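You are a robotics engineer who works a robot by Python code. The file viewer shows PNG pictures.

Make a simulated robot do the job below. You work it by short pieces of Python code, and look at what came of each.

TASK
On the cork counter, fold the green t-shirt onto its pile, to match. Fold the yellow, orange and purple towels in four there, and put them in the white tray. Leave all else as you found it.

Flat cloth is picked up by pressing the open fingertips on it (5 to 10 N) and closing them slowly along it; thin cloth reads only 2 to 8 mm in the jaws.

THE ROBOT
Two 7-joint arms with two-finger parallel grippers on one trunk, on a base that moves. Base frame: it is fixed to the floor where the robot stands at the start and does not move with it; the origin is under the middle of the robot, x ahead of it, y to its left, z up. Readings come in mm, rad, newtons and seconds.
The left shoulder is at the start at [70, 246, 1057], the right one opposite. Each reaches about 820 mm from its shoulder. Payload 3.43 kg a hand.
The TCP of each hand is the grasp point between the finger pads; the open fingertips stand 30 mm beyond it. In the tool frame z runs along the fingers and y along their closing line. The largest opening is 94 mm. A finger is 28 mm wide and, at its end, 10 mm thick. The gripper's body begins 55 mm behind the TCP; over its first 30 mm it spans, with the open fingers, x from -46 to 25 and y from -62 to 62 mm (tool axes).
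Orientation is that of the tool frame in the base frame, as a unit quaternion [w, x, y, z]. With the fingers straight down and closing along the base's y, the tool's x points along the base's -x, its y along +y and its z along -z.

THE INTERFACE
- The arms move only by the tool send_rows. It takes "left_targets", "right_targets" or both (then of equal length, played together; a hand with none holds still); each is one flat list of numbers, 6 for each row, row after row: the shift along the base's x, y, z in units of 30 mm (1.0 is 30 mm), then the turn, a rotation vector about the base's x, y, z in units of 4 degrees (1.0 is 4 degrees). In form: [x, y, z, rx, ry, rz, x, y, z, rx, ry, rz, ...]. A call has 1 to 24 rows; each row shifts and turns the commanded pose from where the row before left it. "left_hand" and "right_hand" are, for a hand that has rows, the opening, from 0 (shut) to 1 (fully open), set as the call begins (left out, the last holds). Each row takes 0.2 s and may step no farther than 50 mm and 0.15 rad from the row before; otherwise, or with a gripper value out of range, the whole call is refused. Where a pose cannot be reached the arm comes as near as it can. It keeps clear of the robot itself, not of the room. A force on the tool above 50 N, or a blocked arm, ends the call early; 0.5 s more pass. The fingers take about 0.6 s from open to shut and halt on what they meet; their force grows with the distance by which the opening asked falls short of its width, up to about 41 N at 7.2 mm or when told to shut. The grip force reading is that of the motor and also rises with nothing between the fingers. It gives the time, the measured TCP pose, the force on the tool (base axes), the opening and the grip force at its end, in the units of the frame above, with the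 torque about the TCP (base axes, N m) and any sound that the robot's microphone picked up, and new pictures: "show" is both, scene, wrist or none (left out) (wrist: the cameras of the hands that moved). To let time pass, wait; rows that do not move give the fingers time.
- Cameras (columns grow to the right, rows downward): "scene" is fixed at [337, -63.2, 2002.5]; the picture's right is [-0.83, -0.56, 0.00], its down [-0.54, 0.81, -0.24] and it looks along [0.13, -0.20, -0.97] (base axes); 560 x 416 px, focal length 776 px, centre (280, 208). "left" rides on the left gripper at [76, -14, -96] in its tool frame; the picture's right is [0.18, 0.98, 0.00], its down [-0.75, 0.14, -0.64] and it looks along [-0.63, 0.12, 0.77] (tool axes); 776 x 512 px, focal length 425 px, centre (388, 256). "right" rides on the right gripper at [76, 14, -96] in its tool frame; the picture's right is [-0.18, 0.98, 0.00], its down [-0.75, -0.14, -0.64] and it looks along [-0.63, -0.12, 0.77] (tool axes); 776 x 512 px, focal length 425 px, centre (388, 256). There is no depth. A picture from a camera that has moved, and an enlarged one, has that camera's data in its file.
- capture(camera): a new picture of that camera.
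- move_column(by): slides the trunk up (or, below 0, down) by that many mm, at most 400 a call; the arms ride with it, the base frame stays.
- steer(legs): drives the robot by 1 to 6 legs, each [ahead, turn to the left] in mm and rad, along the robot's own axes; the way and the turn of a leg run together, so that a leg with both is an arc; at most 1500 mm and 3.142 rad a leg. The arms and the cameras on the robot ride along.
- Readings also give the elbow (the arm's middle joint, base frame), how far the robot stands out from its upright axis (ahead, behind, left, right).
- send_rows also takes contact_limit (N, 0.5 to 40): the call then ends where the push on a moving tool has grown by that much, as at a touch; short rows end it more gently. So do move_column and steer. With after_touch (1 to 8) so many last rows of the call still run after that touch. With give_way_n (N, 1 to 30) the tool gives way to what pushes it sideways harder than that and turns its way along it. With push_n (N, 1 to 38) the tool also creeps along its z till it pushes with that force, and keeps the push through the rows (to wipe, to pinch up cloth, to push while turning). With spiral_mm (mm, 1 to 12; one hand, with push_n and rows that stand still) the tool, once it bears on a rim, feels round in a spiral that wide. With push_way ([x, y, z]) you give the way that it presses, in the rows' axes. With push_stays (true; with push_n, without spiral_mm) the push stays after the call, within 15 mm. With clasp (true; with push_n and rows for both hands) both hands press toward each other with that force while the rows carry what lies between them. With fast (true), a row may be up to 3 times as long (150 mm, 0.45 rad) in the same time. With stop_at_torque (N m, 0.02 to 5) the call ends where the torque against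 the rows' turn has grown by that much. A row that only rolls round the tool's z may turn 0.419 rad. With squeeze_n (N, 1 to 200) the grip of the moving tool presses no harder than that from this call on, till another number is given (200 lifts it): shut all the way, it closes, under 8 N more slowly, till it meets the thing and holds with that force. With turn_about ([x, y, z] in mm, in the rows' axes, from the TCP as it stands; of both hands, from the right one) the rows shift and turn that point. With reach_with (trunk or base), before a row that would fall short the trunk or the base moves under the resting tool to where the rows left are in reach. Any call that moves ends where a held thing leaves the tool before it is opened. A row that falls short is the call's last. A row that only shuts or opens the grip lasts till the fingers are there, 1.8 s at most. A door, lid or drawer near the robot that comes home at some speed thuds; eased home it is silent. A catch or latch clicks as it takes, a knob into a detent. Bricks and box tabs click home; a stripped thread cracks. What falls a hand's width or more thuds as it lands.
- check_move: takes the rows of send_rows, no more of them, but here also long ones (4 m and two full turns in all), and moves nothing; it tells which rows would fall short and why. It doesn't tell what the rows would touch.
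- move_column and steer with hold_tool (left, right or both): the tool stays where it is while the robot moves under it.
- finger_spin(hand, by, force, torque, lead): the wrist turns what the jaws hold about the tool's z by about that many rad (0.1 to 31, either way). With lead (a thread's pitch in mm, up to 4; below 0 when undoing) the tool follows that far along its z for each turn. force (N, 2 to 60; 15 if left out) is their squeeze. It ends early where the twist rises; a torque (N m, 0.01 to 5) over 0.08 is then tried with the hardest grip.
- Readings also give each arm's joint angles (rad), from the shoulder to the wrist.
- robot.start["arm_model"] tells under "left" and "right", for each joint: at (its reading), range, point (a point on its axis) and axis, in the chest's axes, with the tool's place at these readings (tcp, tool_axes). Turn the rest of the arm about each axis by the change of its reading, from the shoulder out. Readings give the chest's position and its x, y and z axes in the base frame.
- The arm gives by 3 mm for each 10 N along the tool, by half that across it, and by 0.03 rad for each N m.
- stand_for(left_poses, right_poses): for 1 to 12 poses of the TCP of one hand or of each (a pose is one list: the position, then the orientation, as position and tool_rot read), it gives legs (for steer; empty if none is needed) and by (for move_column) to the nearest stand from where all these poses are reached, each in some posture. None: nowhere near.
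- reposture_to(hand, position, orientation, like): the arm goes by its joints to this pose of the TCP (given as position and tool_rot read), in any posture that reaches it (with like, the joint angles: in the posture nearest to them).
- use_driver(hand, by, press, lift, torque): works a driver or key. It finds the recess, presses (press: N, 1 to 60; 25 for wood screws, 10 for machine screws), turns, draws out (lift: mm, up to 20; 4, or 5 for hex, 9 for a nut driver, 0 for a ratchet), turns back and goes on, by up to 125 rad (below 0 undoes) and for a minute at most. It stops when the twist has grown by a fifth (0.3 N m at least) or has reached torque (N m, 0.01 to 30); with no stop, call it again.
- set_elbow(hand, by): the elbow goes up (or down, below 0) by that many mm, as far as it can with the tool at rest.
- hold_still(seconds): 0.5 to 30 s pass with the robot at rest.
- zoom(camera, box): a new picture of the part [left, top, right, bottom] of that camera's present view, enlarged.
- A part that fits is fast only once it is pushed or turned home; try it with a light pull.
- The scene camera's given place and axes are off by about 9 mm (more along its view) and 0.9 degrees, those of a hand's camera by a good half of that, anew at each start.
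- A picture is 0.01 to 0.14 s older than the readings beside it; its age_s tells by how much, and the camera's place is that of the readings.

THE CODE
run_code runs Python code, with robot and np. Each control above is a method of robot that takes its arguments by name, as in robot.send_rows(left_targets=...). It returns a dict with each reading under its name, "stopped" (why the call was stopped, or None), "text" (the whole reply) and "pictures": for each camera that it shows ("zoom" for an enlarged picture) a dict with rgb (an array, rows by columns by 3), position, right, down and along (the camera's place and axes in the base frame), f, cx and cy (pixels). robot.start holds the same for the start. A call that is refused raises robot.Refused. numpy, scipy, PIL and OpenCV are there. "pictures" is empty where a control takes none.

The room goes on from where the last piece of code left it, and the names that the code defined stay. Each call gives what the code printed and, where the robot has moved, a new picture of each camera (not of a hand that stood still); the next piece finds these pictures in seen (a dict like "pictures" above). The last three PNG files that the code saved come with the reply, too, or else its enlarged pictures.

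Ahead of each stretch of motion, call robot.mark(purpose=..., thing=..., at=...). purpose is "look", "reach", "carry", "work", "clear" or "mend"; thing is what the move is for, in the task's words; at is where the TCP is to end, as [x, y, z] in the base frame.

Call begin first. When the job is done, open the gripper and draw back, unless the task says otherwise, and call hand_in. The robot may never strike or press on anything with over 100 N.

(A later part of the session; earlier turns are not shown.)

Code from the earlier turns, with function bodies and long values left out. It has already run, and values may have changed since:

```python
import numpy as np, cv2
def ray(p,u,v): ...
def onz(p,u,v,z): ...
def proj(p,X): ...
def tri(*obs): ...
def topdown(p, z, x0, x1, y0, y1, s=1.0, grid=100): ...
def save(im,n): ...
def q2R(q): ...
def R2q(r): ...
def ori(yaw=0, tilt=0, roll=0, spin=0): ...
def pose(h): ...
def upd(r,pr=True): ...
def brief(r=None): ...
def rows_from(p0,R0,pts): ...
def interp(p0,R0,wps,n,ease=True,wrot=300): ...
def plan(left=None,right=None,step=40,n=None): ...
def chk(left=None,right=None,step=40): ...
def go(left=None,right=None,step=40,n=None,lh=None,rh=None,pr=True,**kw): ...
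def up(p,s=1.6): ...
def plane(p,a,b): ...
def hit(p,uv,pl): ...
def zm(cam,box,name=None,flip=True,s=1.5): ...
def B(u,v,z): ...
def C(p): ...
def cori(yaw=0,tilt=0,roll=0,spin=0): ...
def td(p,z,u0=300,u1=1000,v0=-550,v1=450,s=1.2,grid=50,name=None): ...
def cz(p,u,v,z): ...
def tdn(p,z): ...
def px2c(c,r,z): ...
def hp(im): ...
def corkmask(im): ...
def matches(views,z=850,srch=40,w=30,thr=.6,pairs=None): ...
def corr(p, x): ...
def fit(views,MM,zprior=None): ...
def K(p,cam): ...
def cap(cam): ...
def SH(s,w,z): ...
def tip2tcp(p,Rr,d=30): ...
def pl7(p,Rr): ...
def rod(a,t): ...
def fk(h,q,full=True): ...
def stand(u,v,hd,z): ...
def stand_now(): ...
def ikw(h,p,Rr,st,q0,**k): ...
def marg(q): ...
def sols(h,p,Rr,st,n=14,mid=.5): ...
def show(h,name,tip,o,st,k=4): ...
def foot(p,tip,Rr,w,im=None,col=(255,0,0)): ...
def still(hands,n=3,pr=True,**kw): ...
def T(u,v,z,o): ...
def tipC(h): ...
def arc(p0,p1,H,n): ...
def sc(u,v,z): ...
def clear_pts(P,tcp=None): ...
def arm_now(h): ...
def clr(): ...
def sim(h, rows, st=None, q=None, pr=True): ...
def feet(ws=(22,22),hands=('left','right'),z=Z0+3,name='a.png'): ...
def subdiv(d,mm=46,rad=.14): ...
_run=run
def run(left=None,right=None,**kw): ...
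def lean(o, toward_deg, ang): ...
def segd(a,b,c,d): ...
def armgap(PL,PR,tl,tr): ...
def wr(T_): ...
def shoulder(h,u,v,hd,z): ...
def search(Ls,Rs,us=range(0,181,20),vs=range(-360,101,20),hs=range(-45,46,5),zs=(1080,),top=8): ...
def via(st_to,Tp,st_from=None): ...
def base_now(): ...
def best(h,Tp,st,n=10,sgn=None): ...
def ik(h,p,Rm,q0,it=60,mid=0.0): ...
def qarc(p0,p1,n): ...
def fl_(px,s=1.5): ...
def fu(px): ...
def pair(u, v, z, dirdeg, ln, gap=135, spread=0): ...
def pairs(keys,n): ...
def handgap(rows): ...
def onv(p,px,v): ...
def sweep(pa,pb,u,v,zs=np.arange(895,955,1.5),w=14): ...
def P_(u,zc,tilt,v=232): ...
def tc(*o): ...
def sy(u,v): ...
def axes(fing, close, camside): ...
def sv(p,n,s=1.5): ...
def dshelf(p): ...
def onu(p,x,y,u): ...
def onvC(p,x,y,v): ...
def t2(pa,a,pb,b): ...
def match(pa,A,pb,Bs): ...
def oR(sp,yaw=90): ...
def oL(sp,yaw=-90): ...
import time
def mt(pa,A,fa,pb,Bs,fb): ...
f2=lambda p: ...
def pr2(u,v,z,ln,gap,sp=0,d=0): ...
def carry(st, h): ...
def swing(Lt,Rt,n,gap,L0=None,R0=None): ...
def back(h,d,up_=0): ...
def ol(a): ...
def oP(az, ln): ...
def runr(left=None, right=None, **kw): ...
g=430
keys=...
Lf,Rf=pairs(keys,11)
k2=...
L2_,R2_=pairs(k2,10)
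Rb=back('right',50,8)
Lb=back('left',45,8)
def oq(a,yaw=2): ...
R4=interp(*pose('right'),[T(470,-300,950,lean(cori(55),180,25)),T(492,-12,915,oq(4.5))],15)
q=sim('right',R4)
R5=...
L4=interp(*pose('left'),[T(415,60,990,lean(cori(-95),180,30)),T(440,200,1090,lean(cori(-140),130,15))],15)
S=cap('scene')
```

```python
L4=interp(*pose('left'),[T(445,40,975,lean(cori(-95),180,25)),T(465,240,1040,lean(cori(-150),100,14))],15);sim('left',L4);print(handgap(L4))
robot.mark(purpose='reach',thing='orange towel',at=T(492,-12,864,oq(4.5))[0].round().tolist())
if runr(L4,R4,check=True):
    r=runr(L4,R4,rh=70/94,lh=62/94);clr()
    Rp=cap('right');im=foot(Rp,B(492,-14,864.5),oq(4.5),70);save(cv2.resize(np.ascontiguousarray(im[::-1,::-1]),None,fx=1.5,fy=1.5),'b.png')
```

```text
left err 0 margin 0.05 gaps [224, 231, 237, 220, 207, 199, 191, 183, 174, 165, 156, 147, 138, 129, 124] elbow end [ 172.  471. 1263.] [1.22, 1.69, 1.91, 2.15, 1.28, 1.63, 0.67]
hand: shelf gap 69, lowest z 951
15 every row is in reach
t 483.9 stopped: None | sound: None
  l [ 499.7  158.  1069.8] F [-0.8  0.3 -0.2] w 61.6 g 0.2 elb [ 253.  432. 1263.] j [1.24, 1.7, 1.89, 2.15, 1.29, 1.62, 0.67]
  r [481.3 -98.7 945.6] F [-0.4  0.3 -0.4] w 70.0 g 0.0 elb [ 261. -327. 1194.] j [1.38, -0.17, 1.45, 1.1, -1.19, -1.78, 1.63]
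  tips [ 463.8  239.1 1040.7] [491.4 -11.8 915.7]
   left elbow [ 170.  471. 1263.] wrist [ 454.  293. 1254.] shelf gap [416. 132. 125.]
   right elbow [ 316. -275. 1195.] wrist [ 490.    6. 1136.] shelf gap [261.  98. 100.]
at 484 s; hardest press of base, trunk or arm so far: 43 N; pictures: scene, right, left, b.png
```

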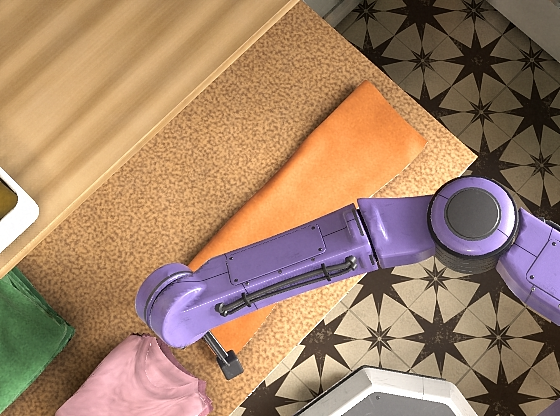

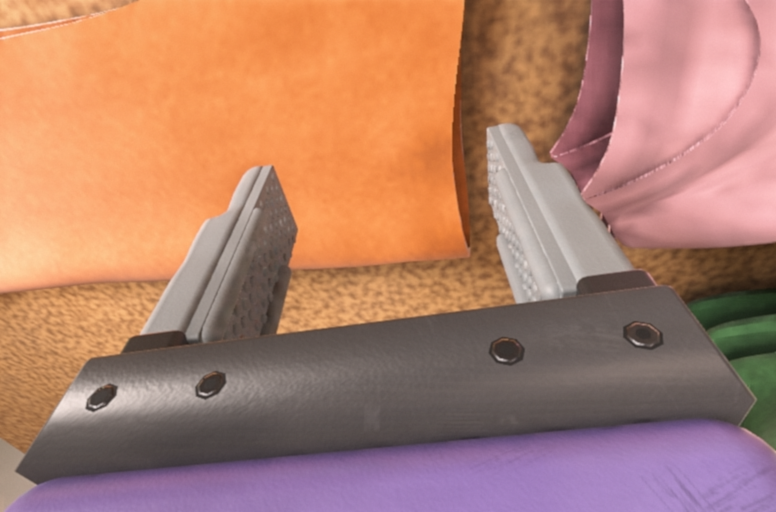

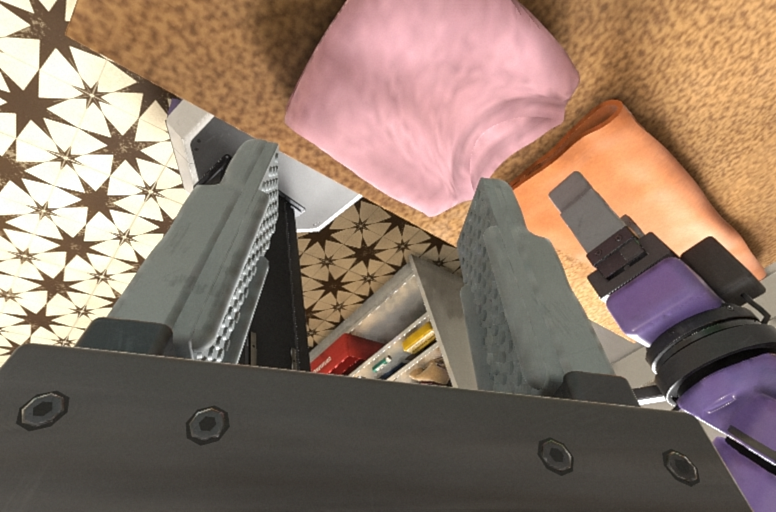

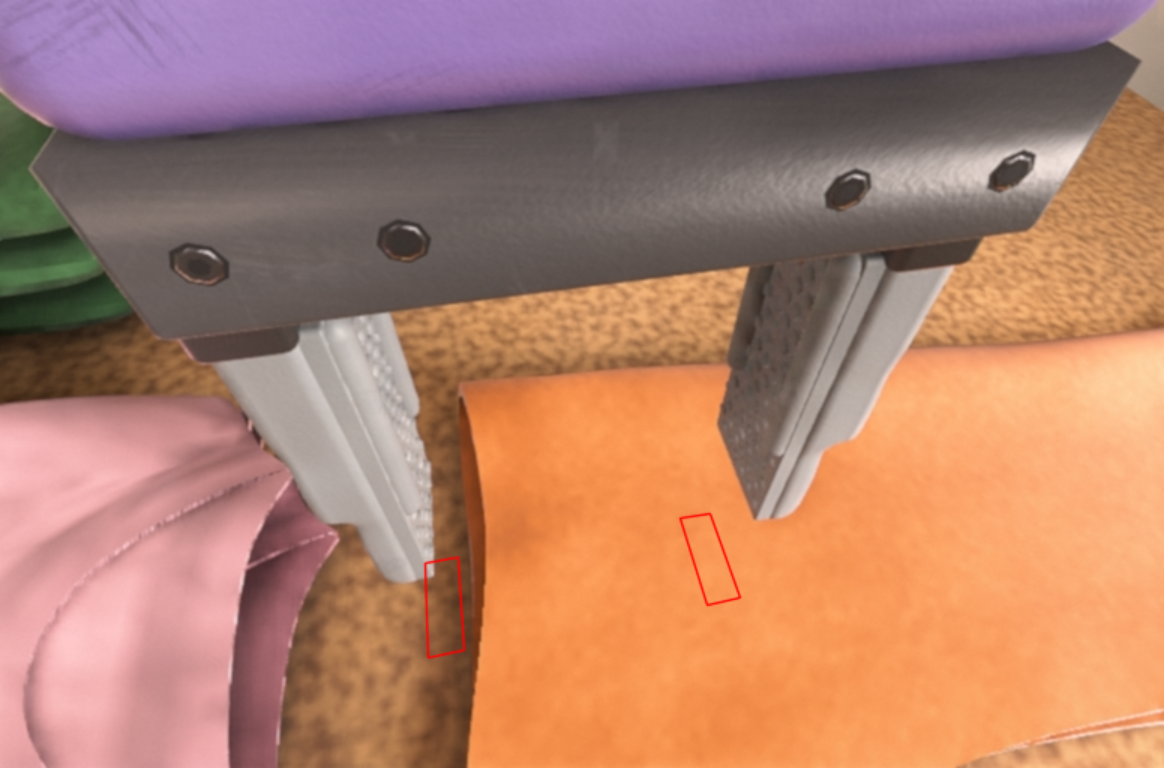

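```python
r=runr(None,interp(*pose('right'),[T(492,-12,885,oq(4.3)),T(492,-12,864.5,oq(4.3))],4))
r=still(['right'],4,right_hand=0,squeeze_n=22,push_n=6)
print(tipC('right'))
Rp=K(zm('right',[150,0,630,320],'b.png'),'right');S=cap('scene');td(S,868,340,700,-480,80,2,50,'a.png')
```

```text
t 485.2 stopped: None | sound: None
  l [ 500.   158.4 1069.6] F [-1.1  0.7 -0.2] w 61.6 g 0.1 elb [ 253.  432. 1263.] j [1.24, 1.7, 1.89, 2.15, 1.28, 1.63, 0.67]
  r [482.1 -99.  894.9] F [1.4 0.  2.6] w 70.0 g 0.1 elb [ 255. -315. 1167.] j [1.28, -0.2, 1.41, 1.0, -1.29, -1.68, 1.55]
  tips [ 464.1  239.5 1040.5] [492.1 -11.8 865. ]
t 489.1 stopped: None | sound: None
  l [ 499.4  158.1 1070. ] F [-1.1  0.  -0.3] w 61.6 g 0.1 elb [ 253.  432. 1262.] j [1.24, 1.7, 1.89, 2.15, 1.28, 1.63, 0.67]
  r [ 482.1 -100.5  896.9] F [ 0.6 -2.4  8.3] w 12.3 g 18.8 elb [ 256. -316. 1170.] j [1.29, -0.2, 1.4, 1.0, -1.28, -1.68, 1.54]
[492.4 -13.3 867. ]
at 489 s; hardest press of base, trunk or arm so far: 43 N; pictures: scene, right, b.png, a.png
```

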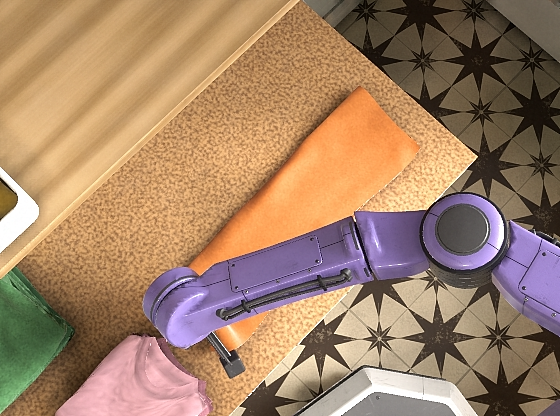

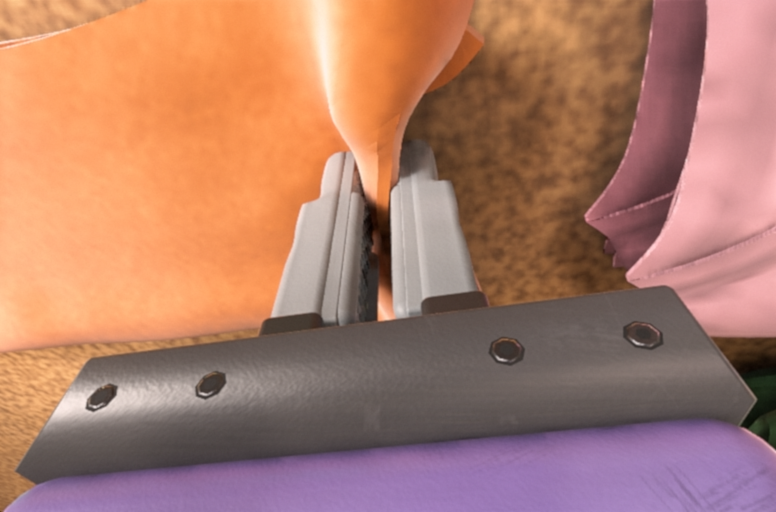

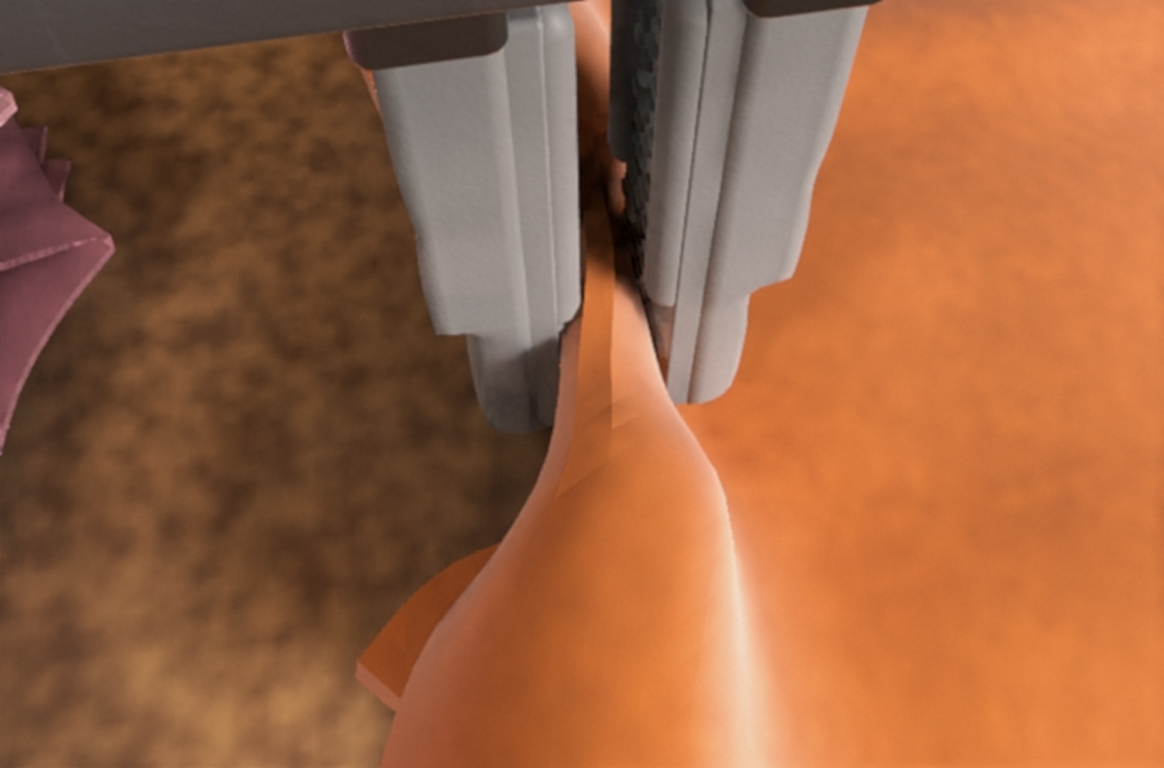

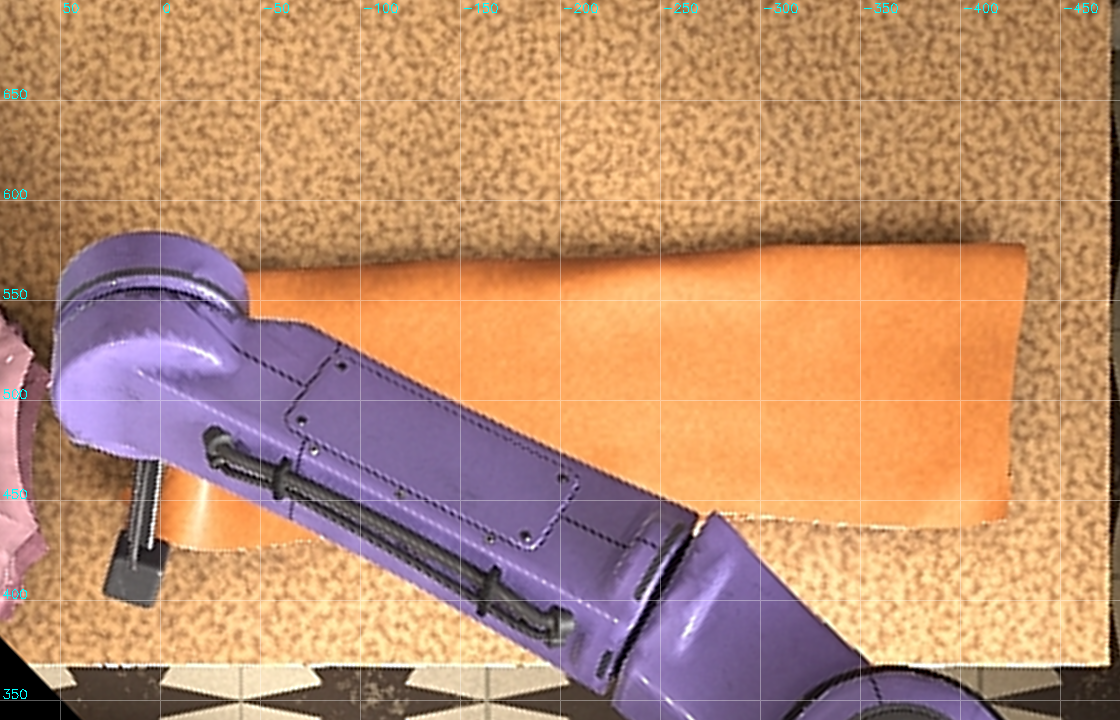

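```python
kk=[T(493,-24,925,oq(0)),T(495,-66,992,oq(-6)),T(498,-131,1033,oq(-13)),T(501,-211,1041,oq(-20)),T(504,-290,1012,oq(-28)),T(506,-343,958,oq(-35)),T(507,-358,922,oq(-38)),T(507,-364,897,oq(-38))]
R5=interp(*pose('right'),kk,17);sim('right',R5)
robot.mark(purpose='work',thing='orange towel',at=R5[-1][0].round().tolist())
if runr(None,R5,check=True):
    r=runr(None,R5,squeeze_n=30);clr()
    S=cap('scene');td(S,872,340,700,-480,-100,2.6,50,'a.png')
```

```text
right err 0 margin 0.25 gaps [108, 94, 87, 84, 83, 84, 82, 81, 79, 78, 75, 72, 71, 73, 83, 101, 112] elbow end [ 185. -522. 1144.] [1.01, 0.81, 1.93, 1.19, -0.74, -1.61, 0.45]
17 every row is in reach
t 493.2 stopped: None | sound: None
  l [ 499.8  158.3 1069.7] F [-0.5  0.3  0.3] w 61.6 g 0.0 elb [ 253.  432. 1263.] j [1.24, 1.7, 1.89, 2.15, 1.28, 1.62, 0.67]
  r [ 428.8 -467.6  917.5] F [-0.2  0.   3.2] w 8.5 g 23.5 elb [  87. -547. 1143.] j [1.01, 0.81, 1.92, 1.18, -0.73, -1.6, 0.44]
  tips [ 463.9  239.4 1040.6] [ 506.2 -363.   894. ]
   left elbow [ 170.  472. 1263.] wrist [ 454.  293. 1254.] shelf gap [416. 132. 125.]
   right elbow [ 185. -522. 1144.] wrist [ 511. -499. 1067.] shelf gap [394. 116. 118.]
at 493 s; hardest press of base, trunk or arm so far: 43 N; pictures: scene, right, a.png
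```

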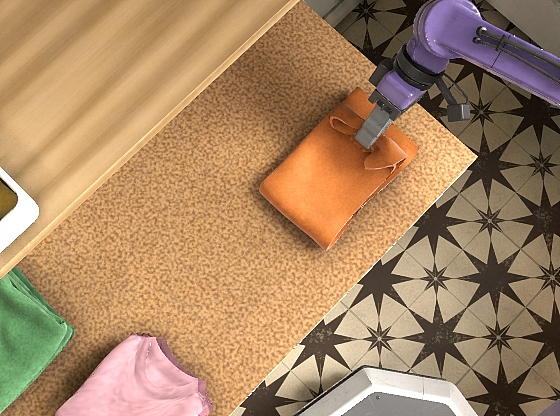

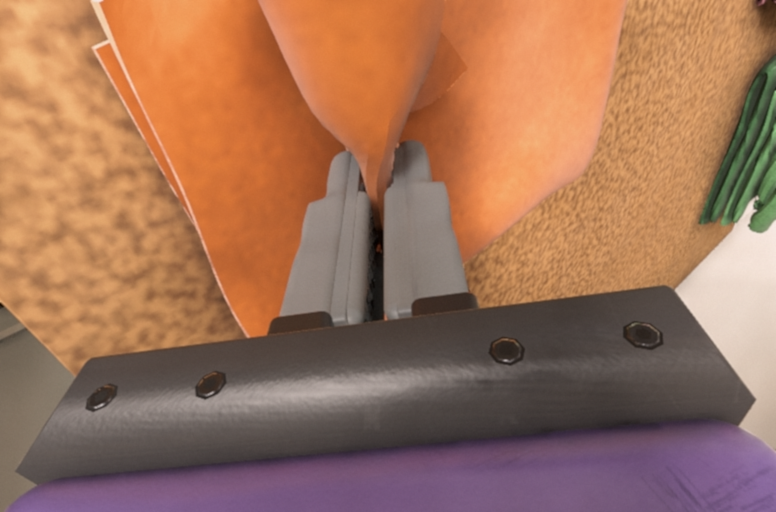

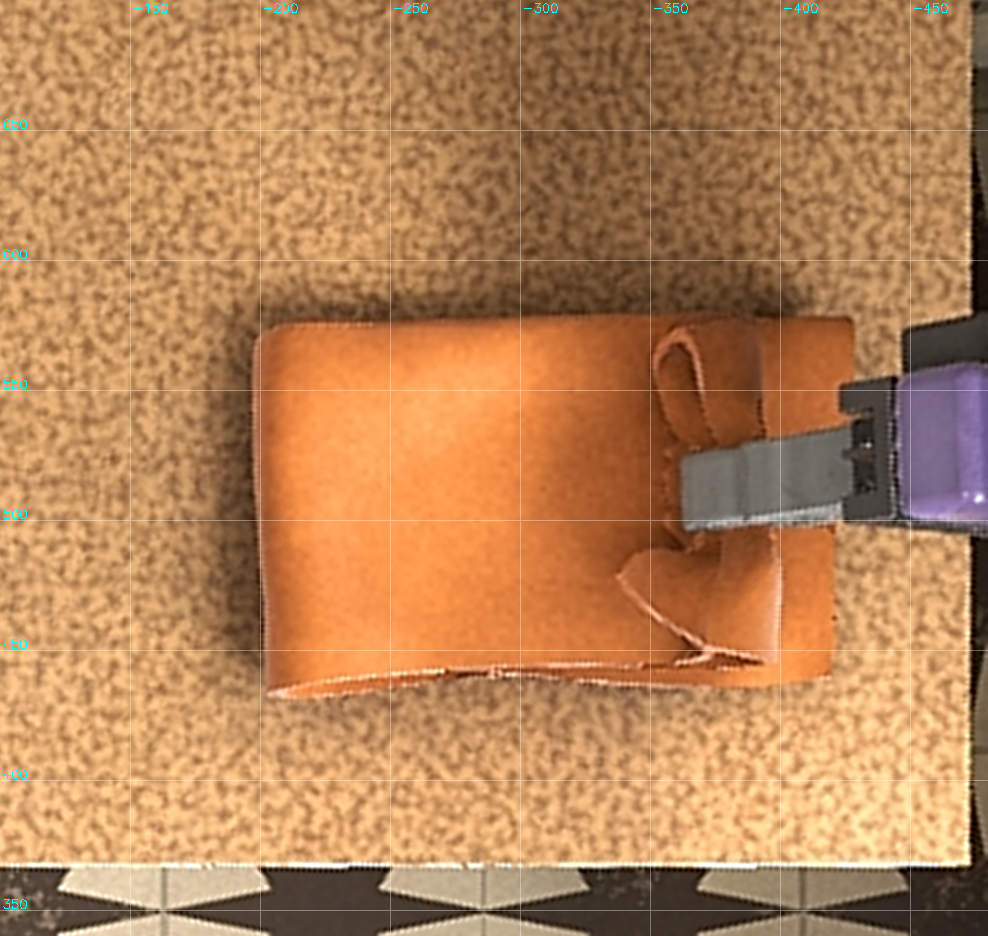

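```python
def oP2(az,ln): return lean(cori(az-270),az,ln)
robot.mark(purpose='clear',thing='orange towel',at=T(506,-420,990,oq(-25))[0].round().tolist())
still(['right'],2,right_hand=36/94,pr=False)
r=runr(None,interp(*pose('right'),[T(506,-390,935,oq(-36)),T(503,-410,985,oq(-33))],3),pr=False)
oVw=oR(60,72)
Rq=interp(*pose('right'),[T(480,-400,1180,lean(cori(40),-100,40)),T(520,-370,1370,oVw)],14)
A=interp(*pose('left'),[T(480,0,1000,oP2(95,14)),T(503,-222,930,oP2(92,14))],14)
sim('left',A);sim('right',Rq);print(handgap(A),handgap(Rq))
robot.mark(purpose='reach',thing='orange towel',at=T(503,-225,871,oP2(92,14))[0].round().tolist())
if runr(A,Rq,check=True):
    r=runr(A,Rq,lh=62/94,rh=80/94);clr()
    S=cap('scene');td(S,876,340,700,-480,-100,2.6,50,'a.png')
    Lp=cap('left');im=foot(Lp,B(503,-225,871),oP2(92,14),62);save(cv2.resize(im,None,fx=1.5,fy=1.5),'b.png')
```

```text
left err 0 margin 0.33 gaps [123, 120, 117, 114, 112, 108, 105, 101, 97, 93, 89, 87, 85, 84] elbow end [ 395.  150. 1159.] [1.24, 0.15, 1.69, 1.32, 0.82, 1.56, 0.9]
right err 0 margin 0.25 gaps [77, 86, 94, 101, 113, 127, 145, 158, 171, 186, 201, 209, 192, 184] elbow end [ 197. -538. 1273.] [1.58, 0.85, 2.32, 1.21, -0.27, -2.02, -0.13]
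hand: shelf gap 60, lowest z 997 hand: shelf gap 81, lowest z 1037
14 every row is in reach
t 499.4 stopped: None | sound: None
  l [ 456.3 -304.   959. ] F [-0.8  0.5  0.5] w 61.6 g 0.0 elb [ 416.   73. 1163.] j [1.25, 0.15, 1.68, 1.31, 0.84, 1.55, 0.9]
  r [ 431.7 -481.5 1385. ] F [-1.  -0.3  4.1] w 80.0 g 0.0 elb [  85. -568. 1286.] j [1.66, 0.9, 2.17, 1.21, -0.21, -1.96, -0.2]
  tips [ 504.3 -222.9  929.9] [ 520.2 -370.  1370. ]
   left elbow [ 396.  148. 1163.] wrist [ 502. -170. 1144.] shelf gap [182.  84.  86.]
   right elbow [ 187. -544. 1285.] wrist [ 461. -551. 1480.] shelf gap [396. 184. 186.]
at 499 s; hardest press of base, trunk or arm so far: 43 N; pictures: scene, right, left, a.png, b.png
```

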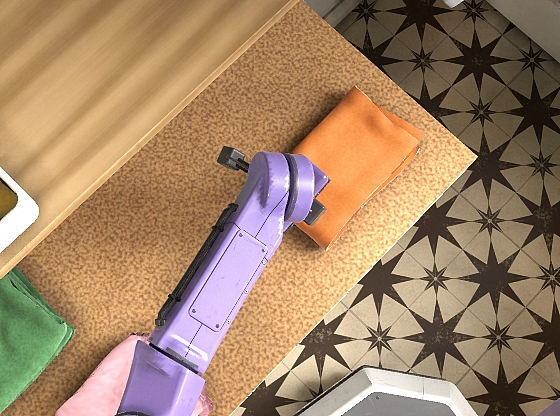

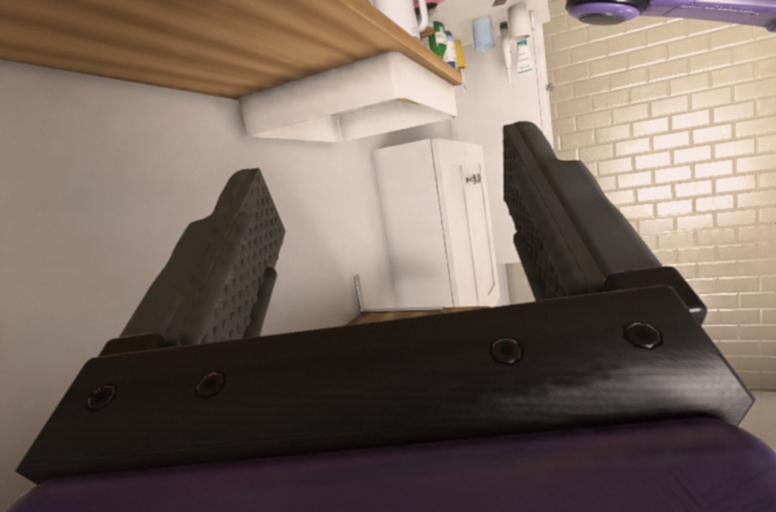

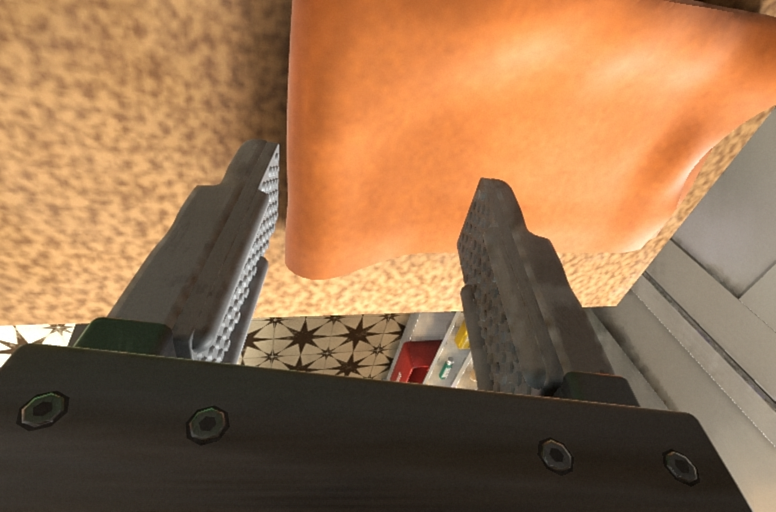

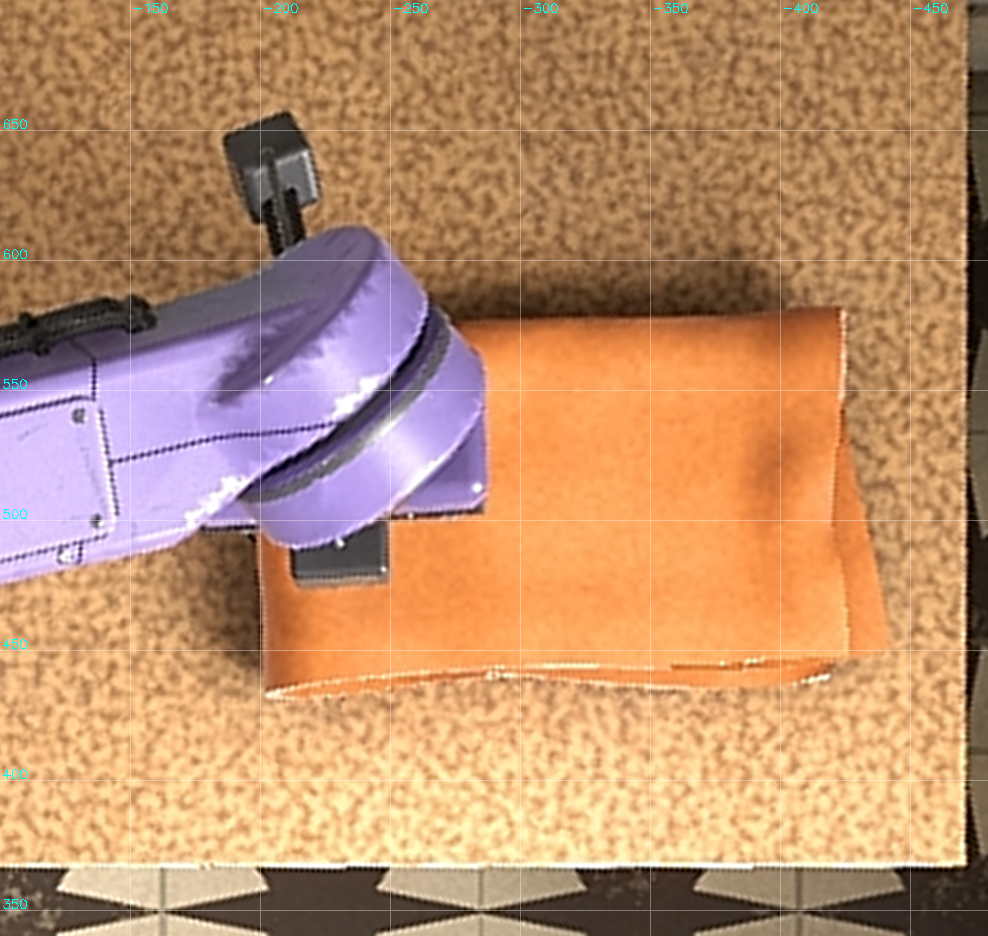

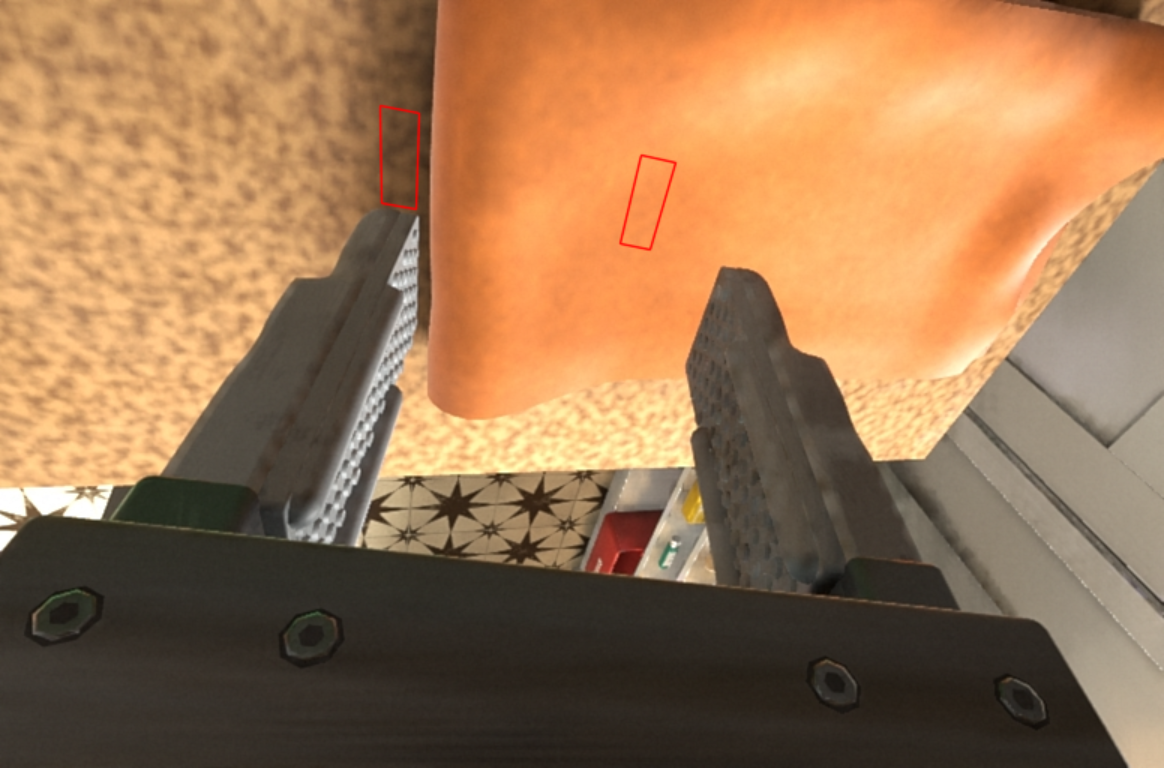

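```python
oK=oP2(92,14)
r=runr(interp(*pose('left'),[T(503,-221,893,oK),T(503,-225,871,oK)],4))
p,o=pose('left')
r=runr([(p+[0,0,-d],o) for d in (0,0.6,1.4,2.2,2.8,3)],lh=0,squeeze_n=27)
if r['left_width']>8:
    Bq=interp(*pose('left'),[T(502,-248,950,oP2(92,13)),T(495,-290,1045,oP2(94,12)),T(480,-270,1150,oP2(105,15)),T(480,-60,1330,oP2(150,32)),T(520,200,1460,oP2(178,52)),T(580,263,1492,oP2(180,62))],24)
    sim('left',Bq);print(handgap(Bq));print(runr(Bq,check=True))
```

```text
t 500.6 stopped: None | sound: None
  l [ 454.7 -305.5  900. ] F [-0.6  1.1  1. ] w 61.6 g 0.0 elb [ 403.   66. 1136.] j [1.15, 0.11, 1.65, 1.22, 0.82, 1.44, 0.9]
  r [ 431.6 -481.3 1385.2] F [-0.9 -0.4  4.2] w 80.0 g 0.0 elb [  85. -568. 1286.] j [1.66, 0.9, 2.17, 1.21, -0.21, -1.96, -0.2]
  tips [ 502.9 -224.7  870.9] [ 520.1 -369.8 1370.3]
t 503.8 stopped: None | sound: None
  l [ 454.7 -304.1  900.7] F [-0.9  1.5  7.9] w 15.1 g 24.1 elb [ 404.   69. 1135.] j [1.15, 0.12, 1.65, 1.23, 0.81, 1.43, 0.91]
  r [ 430.7 -480.4 1385.7] F [-1.  -0.5  4.4] w 80.0 g 0.1 elb [  85. -568. 1286.] j [1.66, 0.9, 2.17, 1.21, -0.21, -1.96, -0.2]
  tips [ 502.9 -223.6  871.6] [ 519.1 -369.2 1370.7]
left err 0 margin 0.3 gaps [100, 85, 81, 85, 89, 102, 123, 148, 170, 185, 191, 199, 211, 225, 230, 227, 222, 218, 213, 209, 205, 191, 171, 159] elbow end [ 267.  425. 1326.] [2.09, 1.22, 2.07, 1.78, 0.56, 2.05, 1.47]
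hand: shelf gap 36, lowest z 960
24 every row is in reach
True
at 504 s; hardest press of base, trunk or arm so far: 43 N; pictures: scene, left
```

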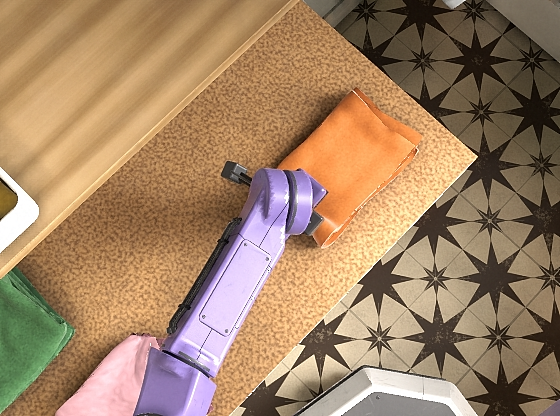

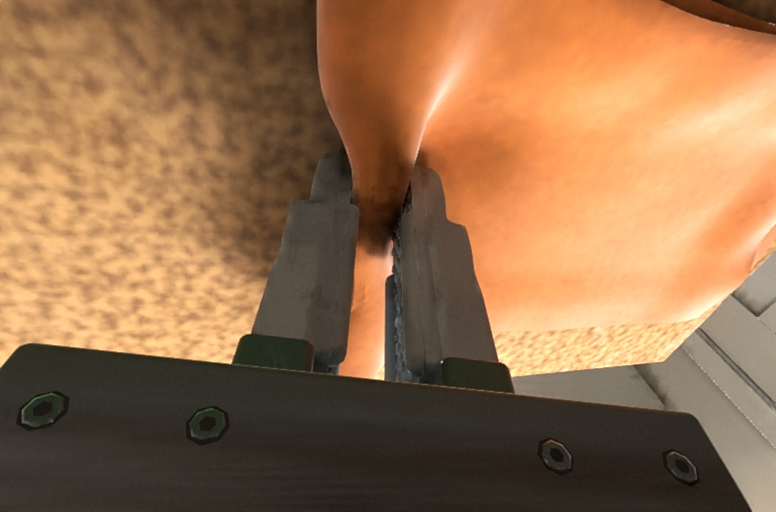

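```python
Bq=interp(*pose('left'),[T(500,-248,950,oP2(92,13)),T(490,-288,1045,oP2(94,12)),T(475,-262,1150,oP2(105,16)),T(480,-60,1330,oP2(150,32)),T(520,200,1460,oP2(178,52)),T(575,263,1495,oP2(180,62))],30)
robot.mark(purpose='carry',thing='orange towel',at=T(705,263,1255,oP2(180,22))[0].round().tolist())
r=runr(Bq);clr();time.sleep(2)
Rp=cap('right');c=proj(Rp,B(680,263,1370));print(c)
Za=K(zm('right',[int(c[0]-150),max(0,int(c[1]-105)),int(c[0]+150),int(c[1]+105)],'a.png'),'right')
```

```text
t 512.3 stopped: None | sound: None
  l [ 586.3  157.7 1506.1] F [-0.2  1.8 -3.3] w 10.0 g 24.0 elb [ 342.  368. 1325.] j [2.07, 1.22, 2.12, 1.78, 0.55, 2.09, 1.45]
  r [ 431.8 -481.  1385.2] F [-1.  -0.2  4.3] w 80.0 g 0.1 elb [  85. -568. 1286.] j [1.66, 0.9, 2.17, 1.21, -0.21, -1.96, -0.2]
  tips [ 574.1  261.7 1491.8] [ 520.3 -369.5 1370.3]
   left elbow [ 269.  425. 1325.] wrist [ 381.  264. 1597.] shelf gap [327. 202. 164.]
   right elbow [ 188. -543. 1285.] wrist [ 461. -551. 1480.] shelf gap [396. 184. 186.]
[440.3 176.6]
at 515 s; hardest press of base, trunk or arm so far: 43 N; pictures: scene, left, a.png
```

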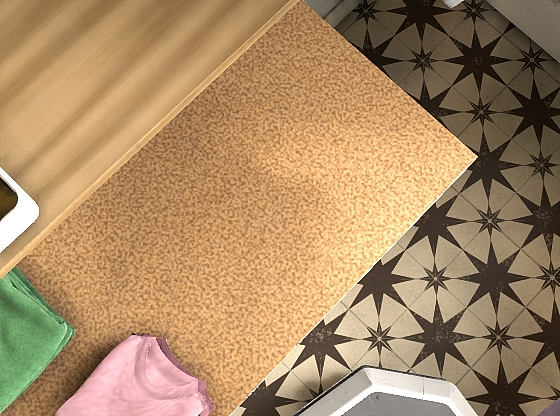

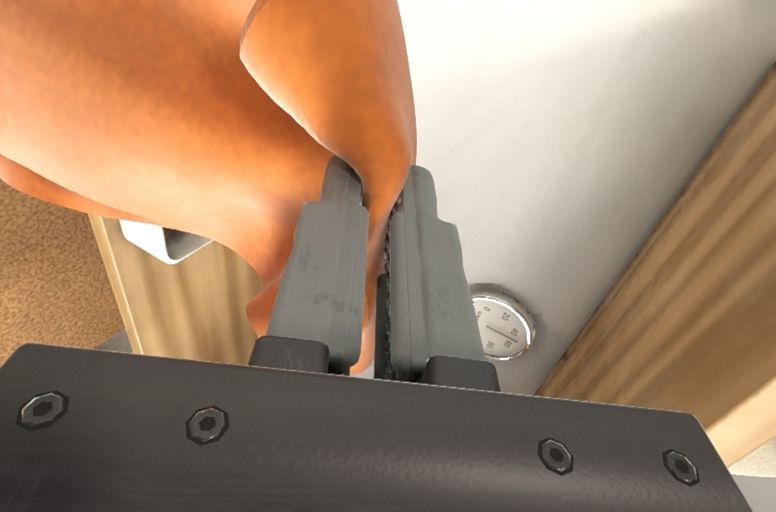

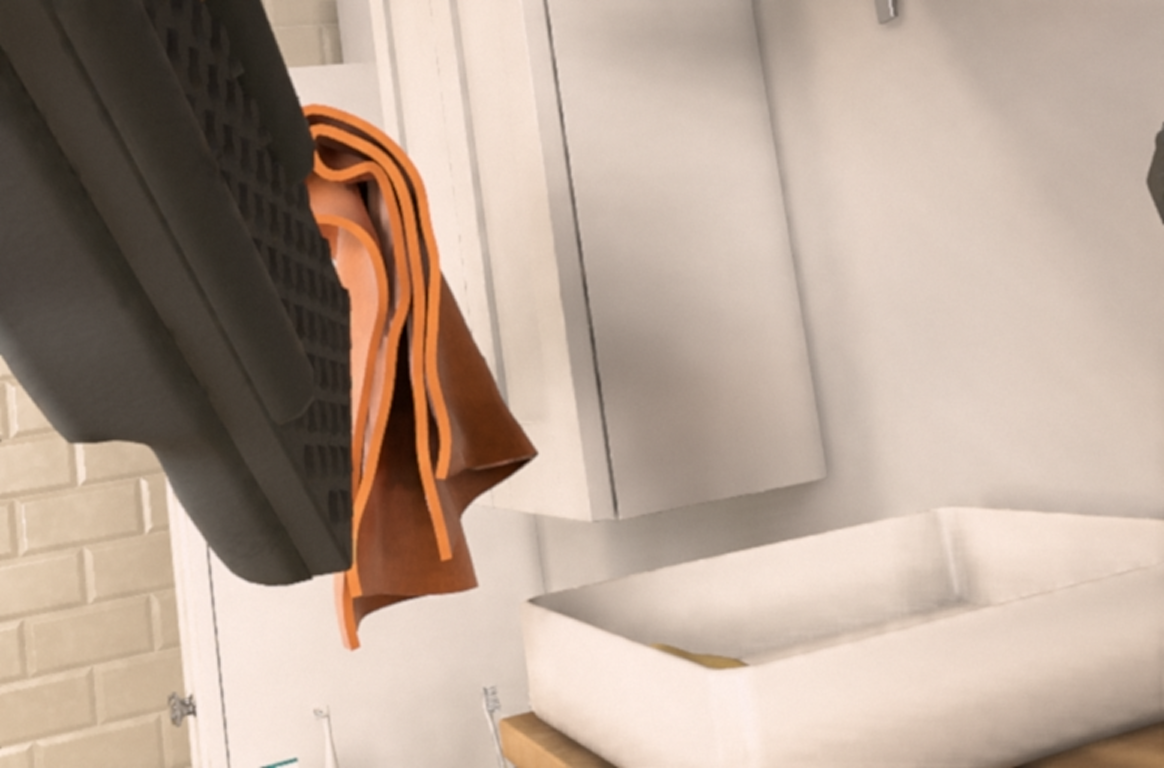

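```python
import inspect
print(onvC(Za,*fl_((352,648)),195) if True else None)
```

```text
[ 547.1  195.  1276.1]
at 515 s; hardest press of base, trunk or arm so far: 43 N; pictures: none, as the robot has not moved
```

```python
for c in ('scene','left','right'):
    p=cap(c); globals()['cur_'+c]=p
    im=p['rgb'] if c=='scene' else p['rgb'][::-1,::-1]
    save(cv2.resize(np.ascontiguousarray(im),None,fx=1.5,fy=1.5,interpolation=cv2.INTER_CUBIC),c+'_now.png')
print(tipC('left'),tipC('right'))
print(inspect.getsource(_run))
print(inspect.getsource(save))
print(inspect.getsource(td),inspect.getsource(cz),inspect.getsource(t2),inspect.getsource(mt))
```

```text
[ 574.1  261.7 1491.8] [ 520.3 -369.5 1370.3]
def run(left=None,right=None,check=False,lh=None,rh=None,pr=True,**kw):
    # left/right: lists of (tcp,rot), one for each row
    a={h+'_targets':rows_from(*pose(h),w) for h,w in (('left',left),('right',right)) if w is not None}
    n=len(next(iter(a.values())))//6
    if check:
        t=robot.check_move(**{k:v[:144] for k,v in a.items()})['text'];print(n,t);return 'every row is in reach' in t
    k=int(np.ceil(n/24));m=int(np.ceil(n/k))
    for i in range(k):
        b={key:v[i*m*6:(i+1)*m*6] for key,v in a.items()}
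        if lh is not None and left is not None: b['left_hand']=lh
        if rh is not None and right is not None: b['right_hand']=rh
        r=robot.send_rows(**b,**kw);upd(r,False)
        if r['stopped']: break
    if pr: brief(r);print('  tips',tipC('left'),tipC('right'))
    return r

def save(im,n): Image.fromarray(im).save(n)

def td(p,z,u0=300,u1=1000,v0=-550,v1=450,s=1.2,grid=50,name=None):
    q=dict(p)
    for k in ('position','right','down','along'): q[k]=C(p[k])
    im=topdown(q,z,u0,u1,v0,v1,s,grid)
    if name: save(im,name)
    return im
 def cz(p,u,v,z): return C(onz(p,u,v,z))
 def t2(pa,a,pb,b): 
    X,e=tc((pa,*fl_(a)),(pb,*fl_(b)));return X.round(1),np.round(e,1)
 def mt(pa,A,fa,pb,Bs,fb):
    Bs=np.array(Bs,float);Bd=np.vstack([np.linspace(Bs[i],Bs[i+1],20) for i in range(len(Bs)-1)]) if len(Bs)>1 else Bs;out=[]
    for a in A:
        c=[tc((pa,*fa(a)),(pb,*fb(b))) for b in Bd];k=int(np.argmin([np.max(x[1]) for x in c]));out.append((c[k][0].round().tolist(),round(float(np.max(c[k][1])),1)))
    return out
at 515 s; hardest press of base, trunk or arm so far: 43 N; pictures: scene_now.png, left_now.png, right_now.png
```

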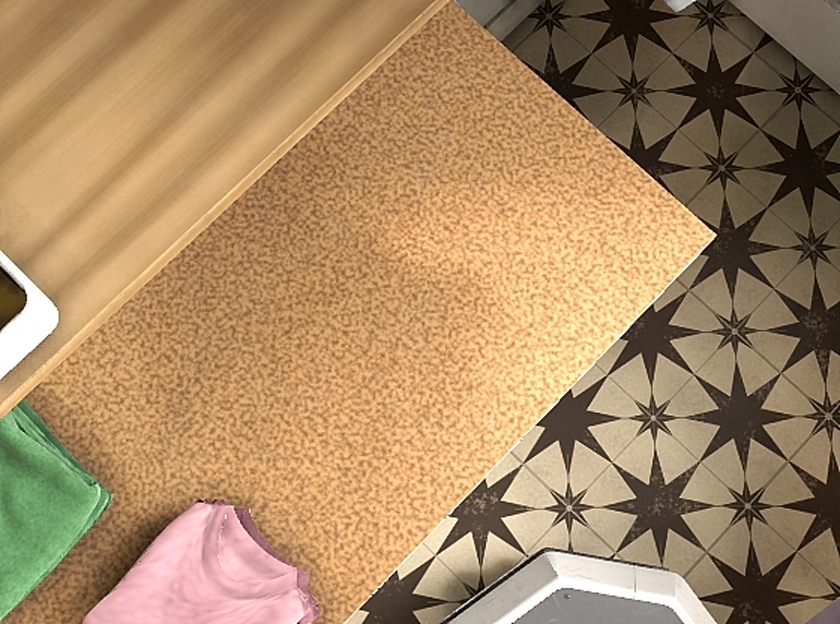

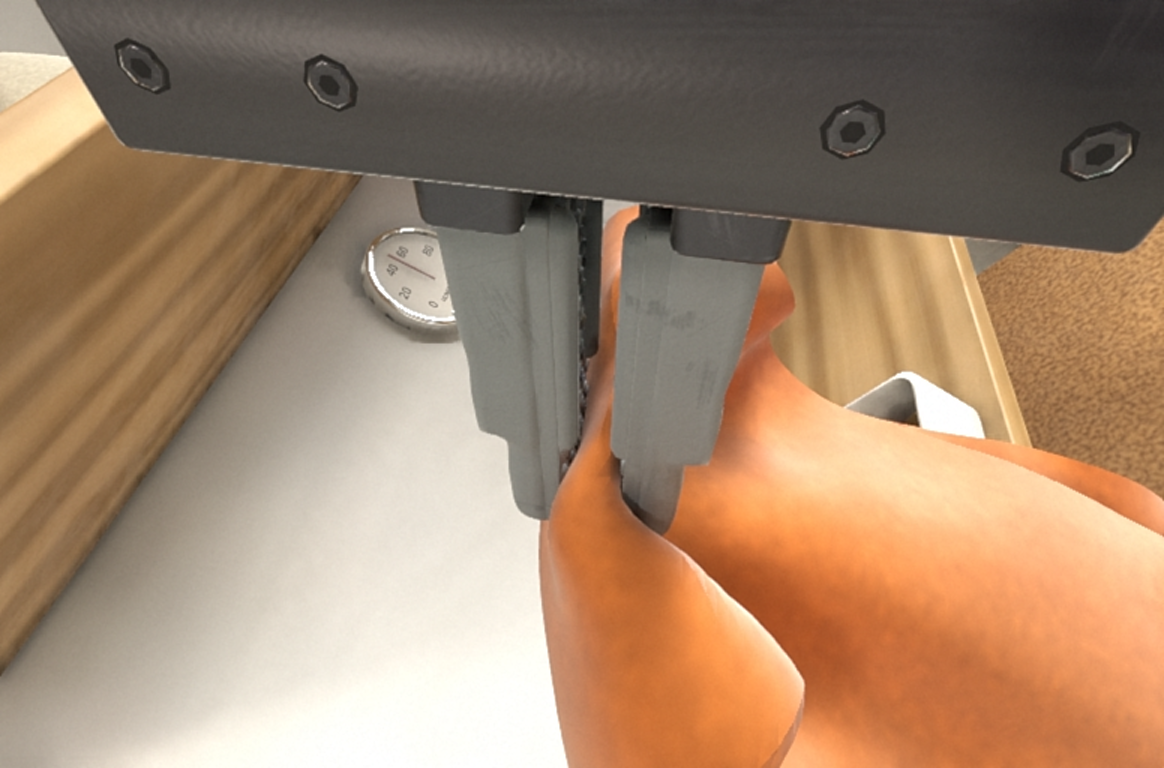

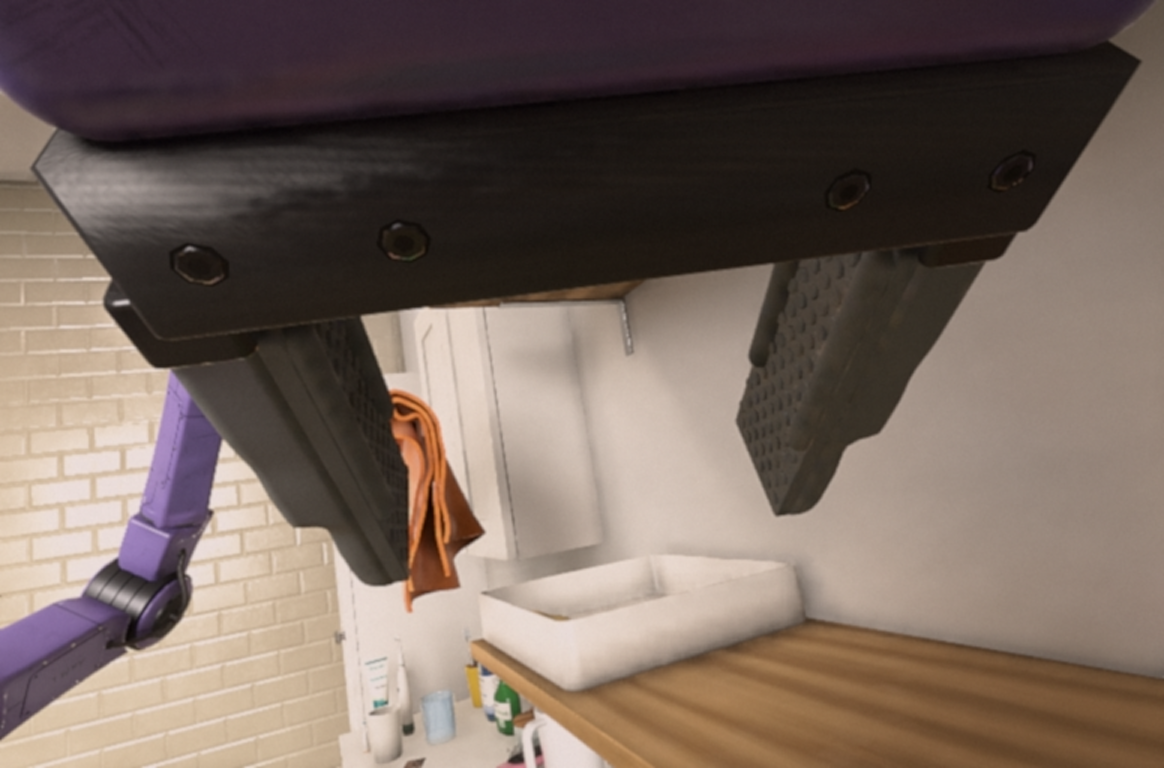

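```python
p,R=pose('left')
w=[T(640,262,1497,oP2(180,69)),T(705,262,1495,oP2(180,72)),T(800,263,1468,oP2(180,71)),T(876,263,1442,oP2(180,70))]
rows=interp(p,R,w,12)
sim('left',rows)
ok=runr(left=rows,check=True)
if ok:
    robot.mark(purpose='carry',thing='orange towel',at=list(map(float,T(704,263,1256,oP2(180,20))[0])))
    runr(left=rows);clr()
    Za=K(zm('right',[230,230,560,470],'Za.png'),'right')
```

```text
left err 0 margin 0.4 gaps [153, 133, 114, 95, 79, 69, 65, 63, 59, 63, 71, 75] elbow end [ 385.  274. 1339.] [1.85, 0.57, 2.17, 0.61, 0.59, 1.13, 1.39]
12 every row is in reach
t 517.5 stopped: None | sound: None
  l [ 881.6  103.9 1451.8] F [-0.8  2.4 -3.1] w 10.0 g 23.0 elb [ 427.  201. 1340.] j [1.86, 0.58, 2.12, 0.61, 0.64, 1.11, 1.41]
  r [ 431.6 -481.1 1385.2] F [-0.7 -0.4  4.5] w 80.0 g 0.1 elb [  85. -568. 1286.] j [1.66, 0.9, 2.17, 1.21, -0.21, -1.96, -0.2]
  tips [ 876.1  262.7 1441.6] [ 520.1 -369.7 1370.3]
   left elbow [ 383.  276. 1340.] wrist [ 669.  264. 1516.] shelf gap [226.  77.  79.]
   right elbow [ 187. -543. 1285.] wrist [ 461. -551. 1480.] shelf gap [396. 184. 186.]
at 518 s; hardest press of base, trunk or arm so far: 43 N; pictures: scene, left, Za.png
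```

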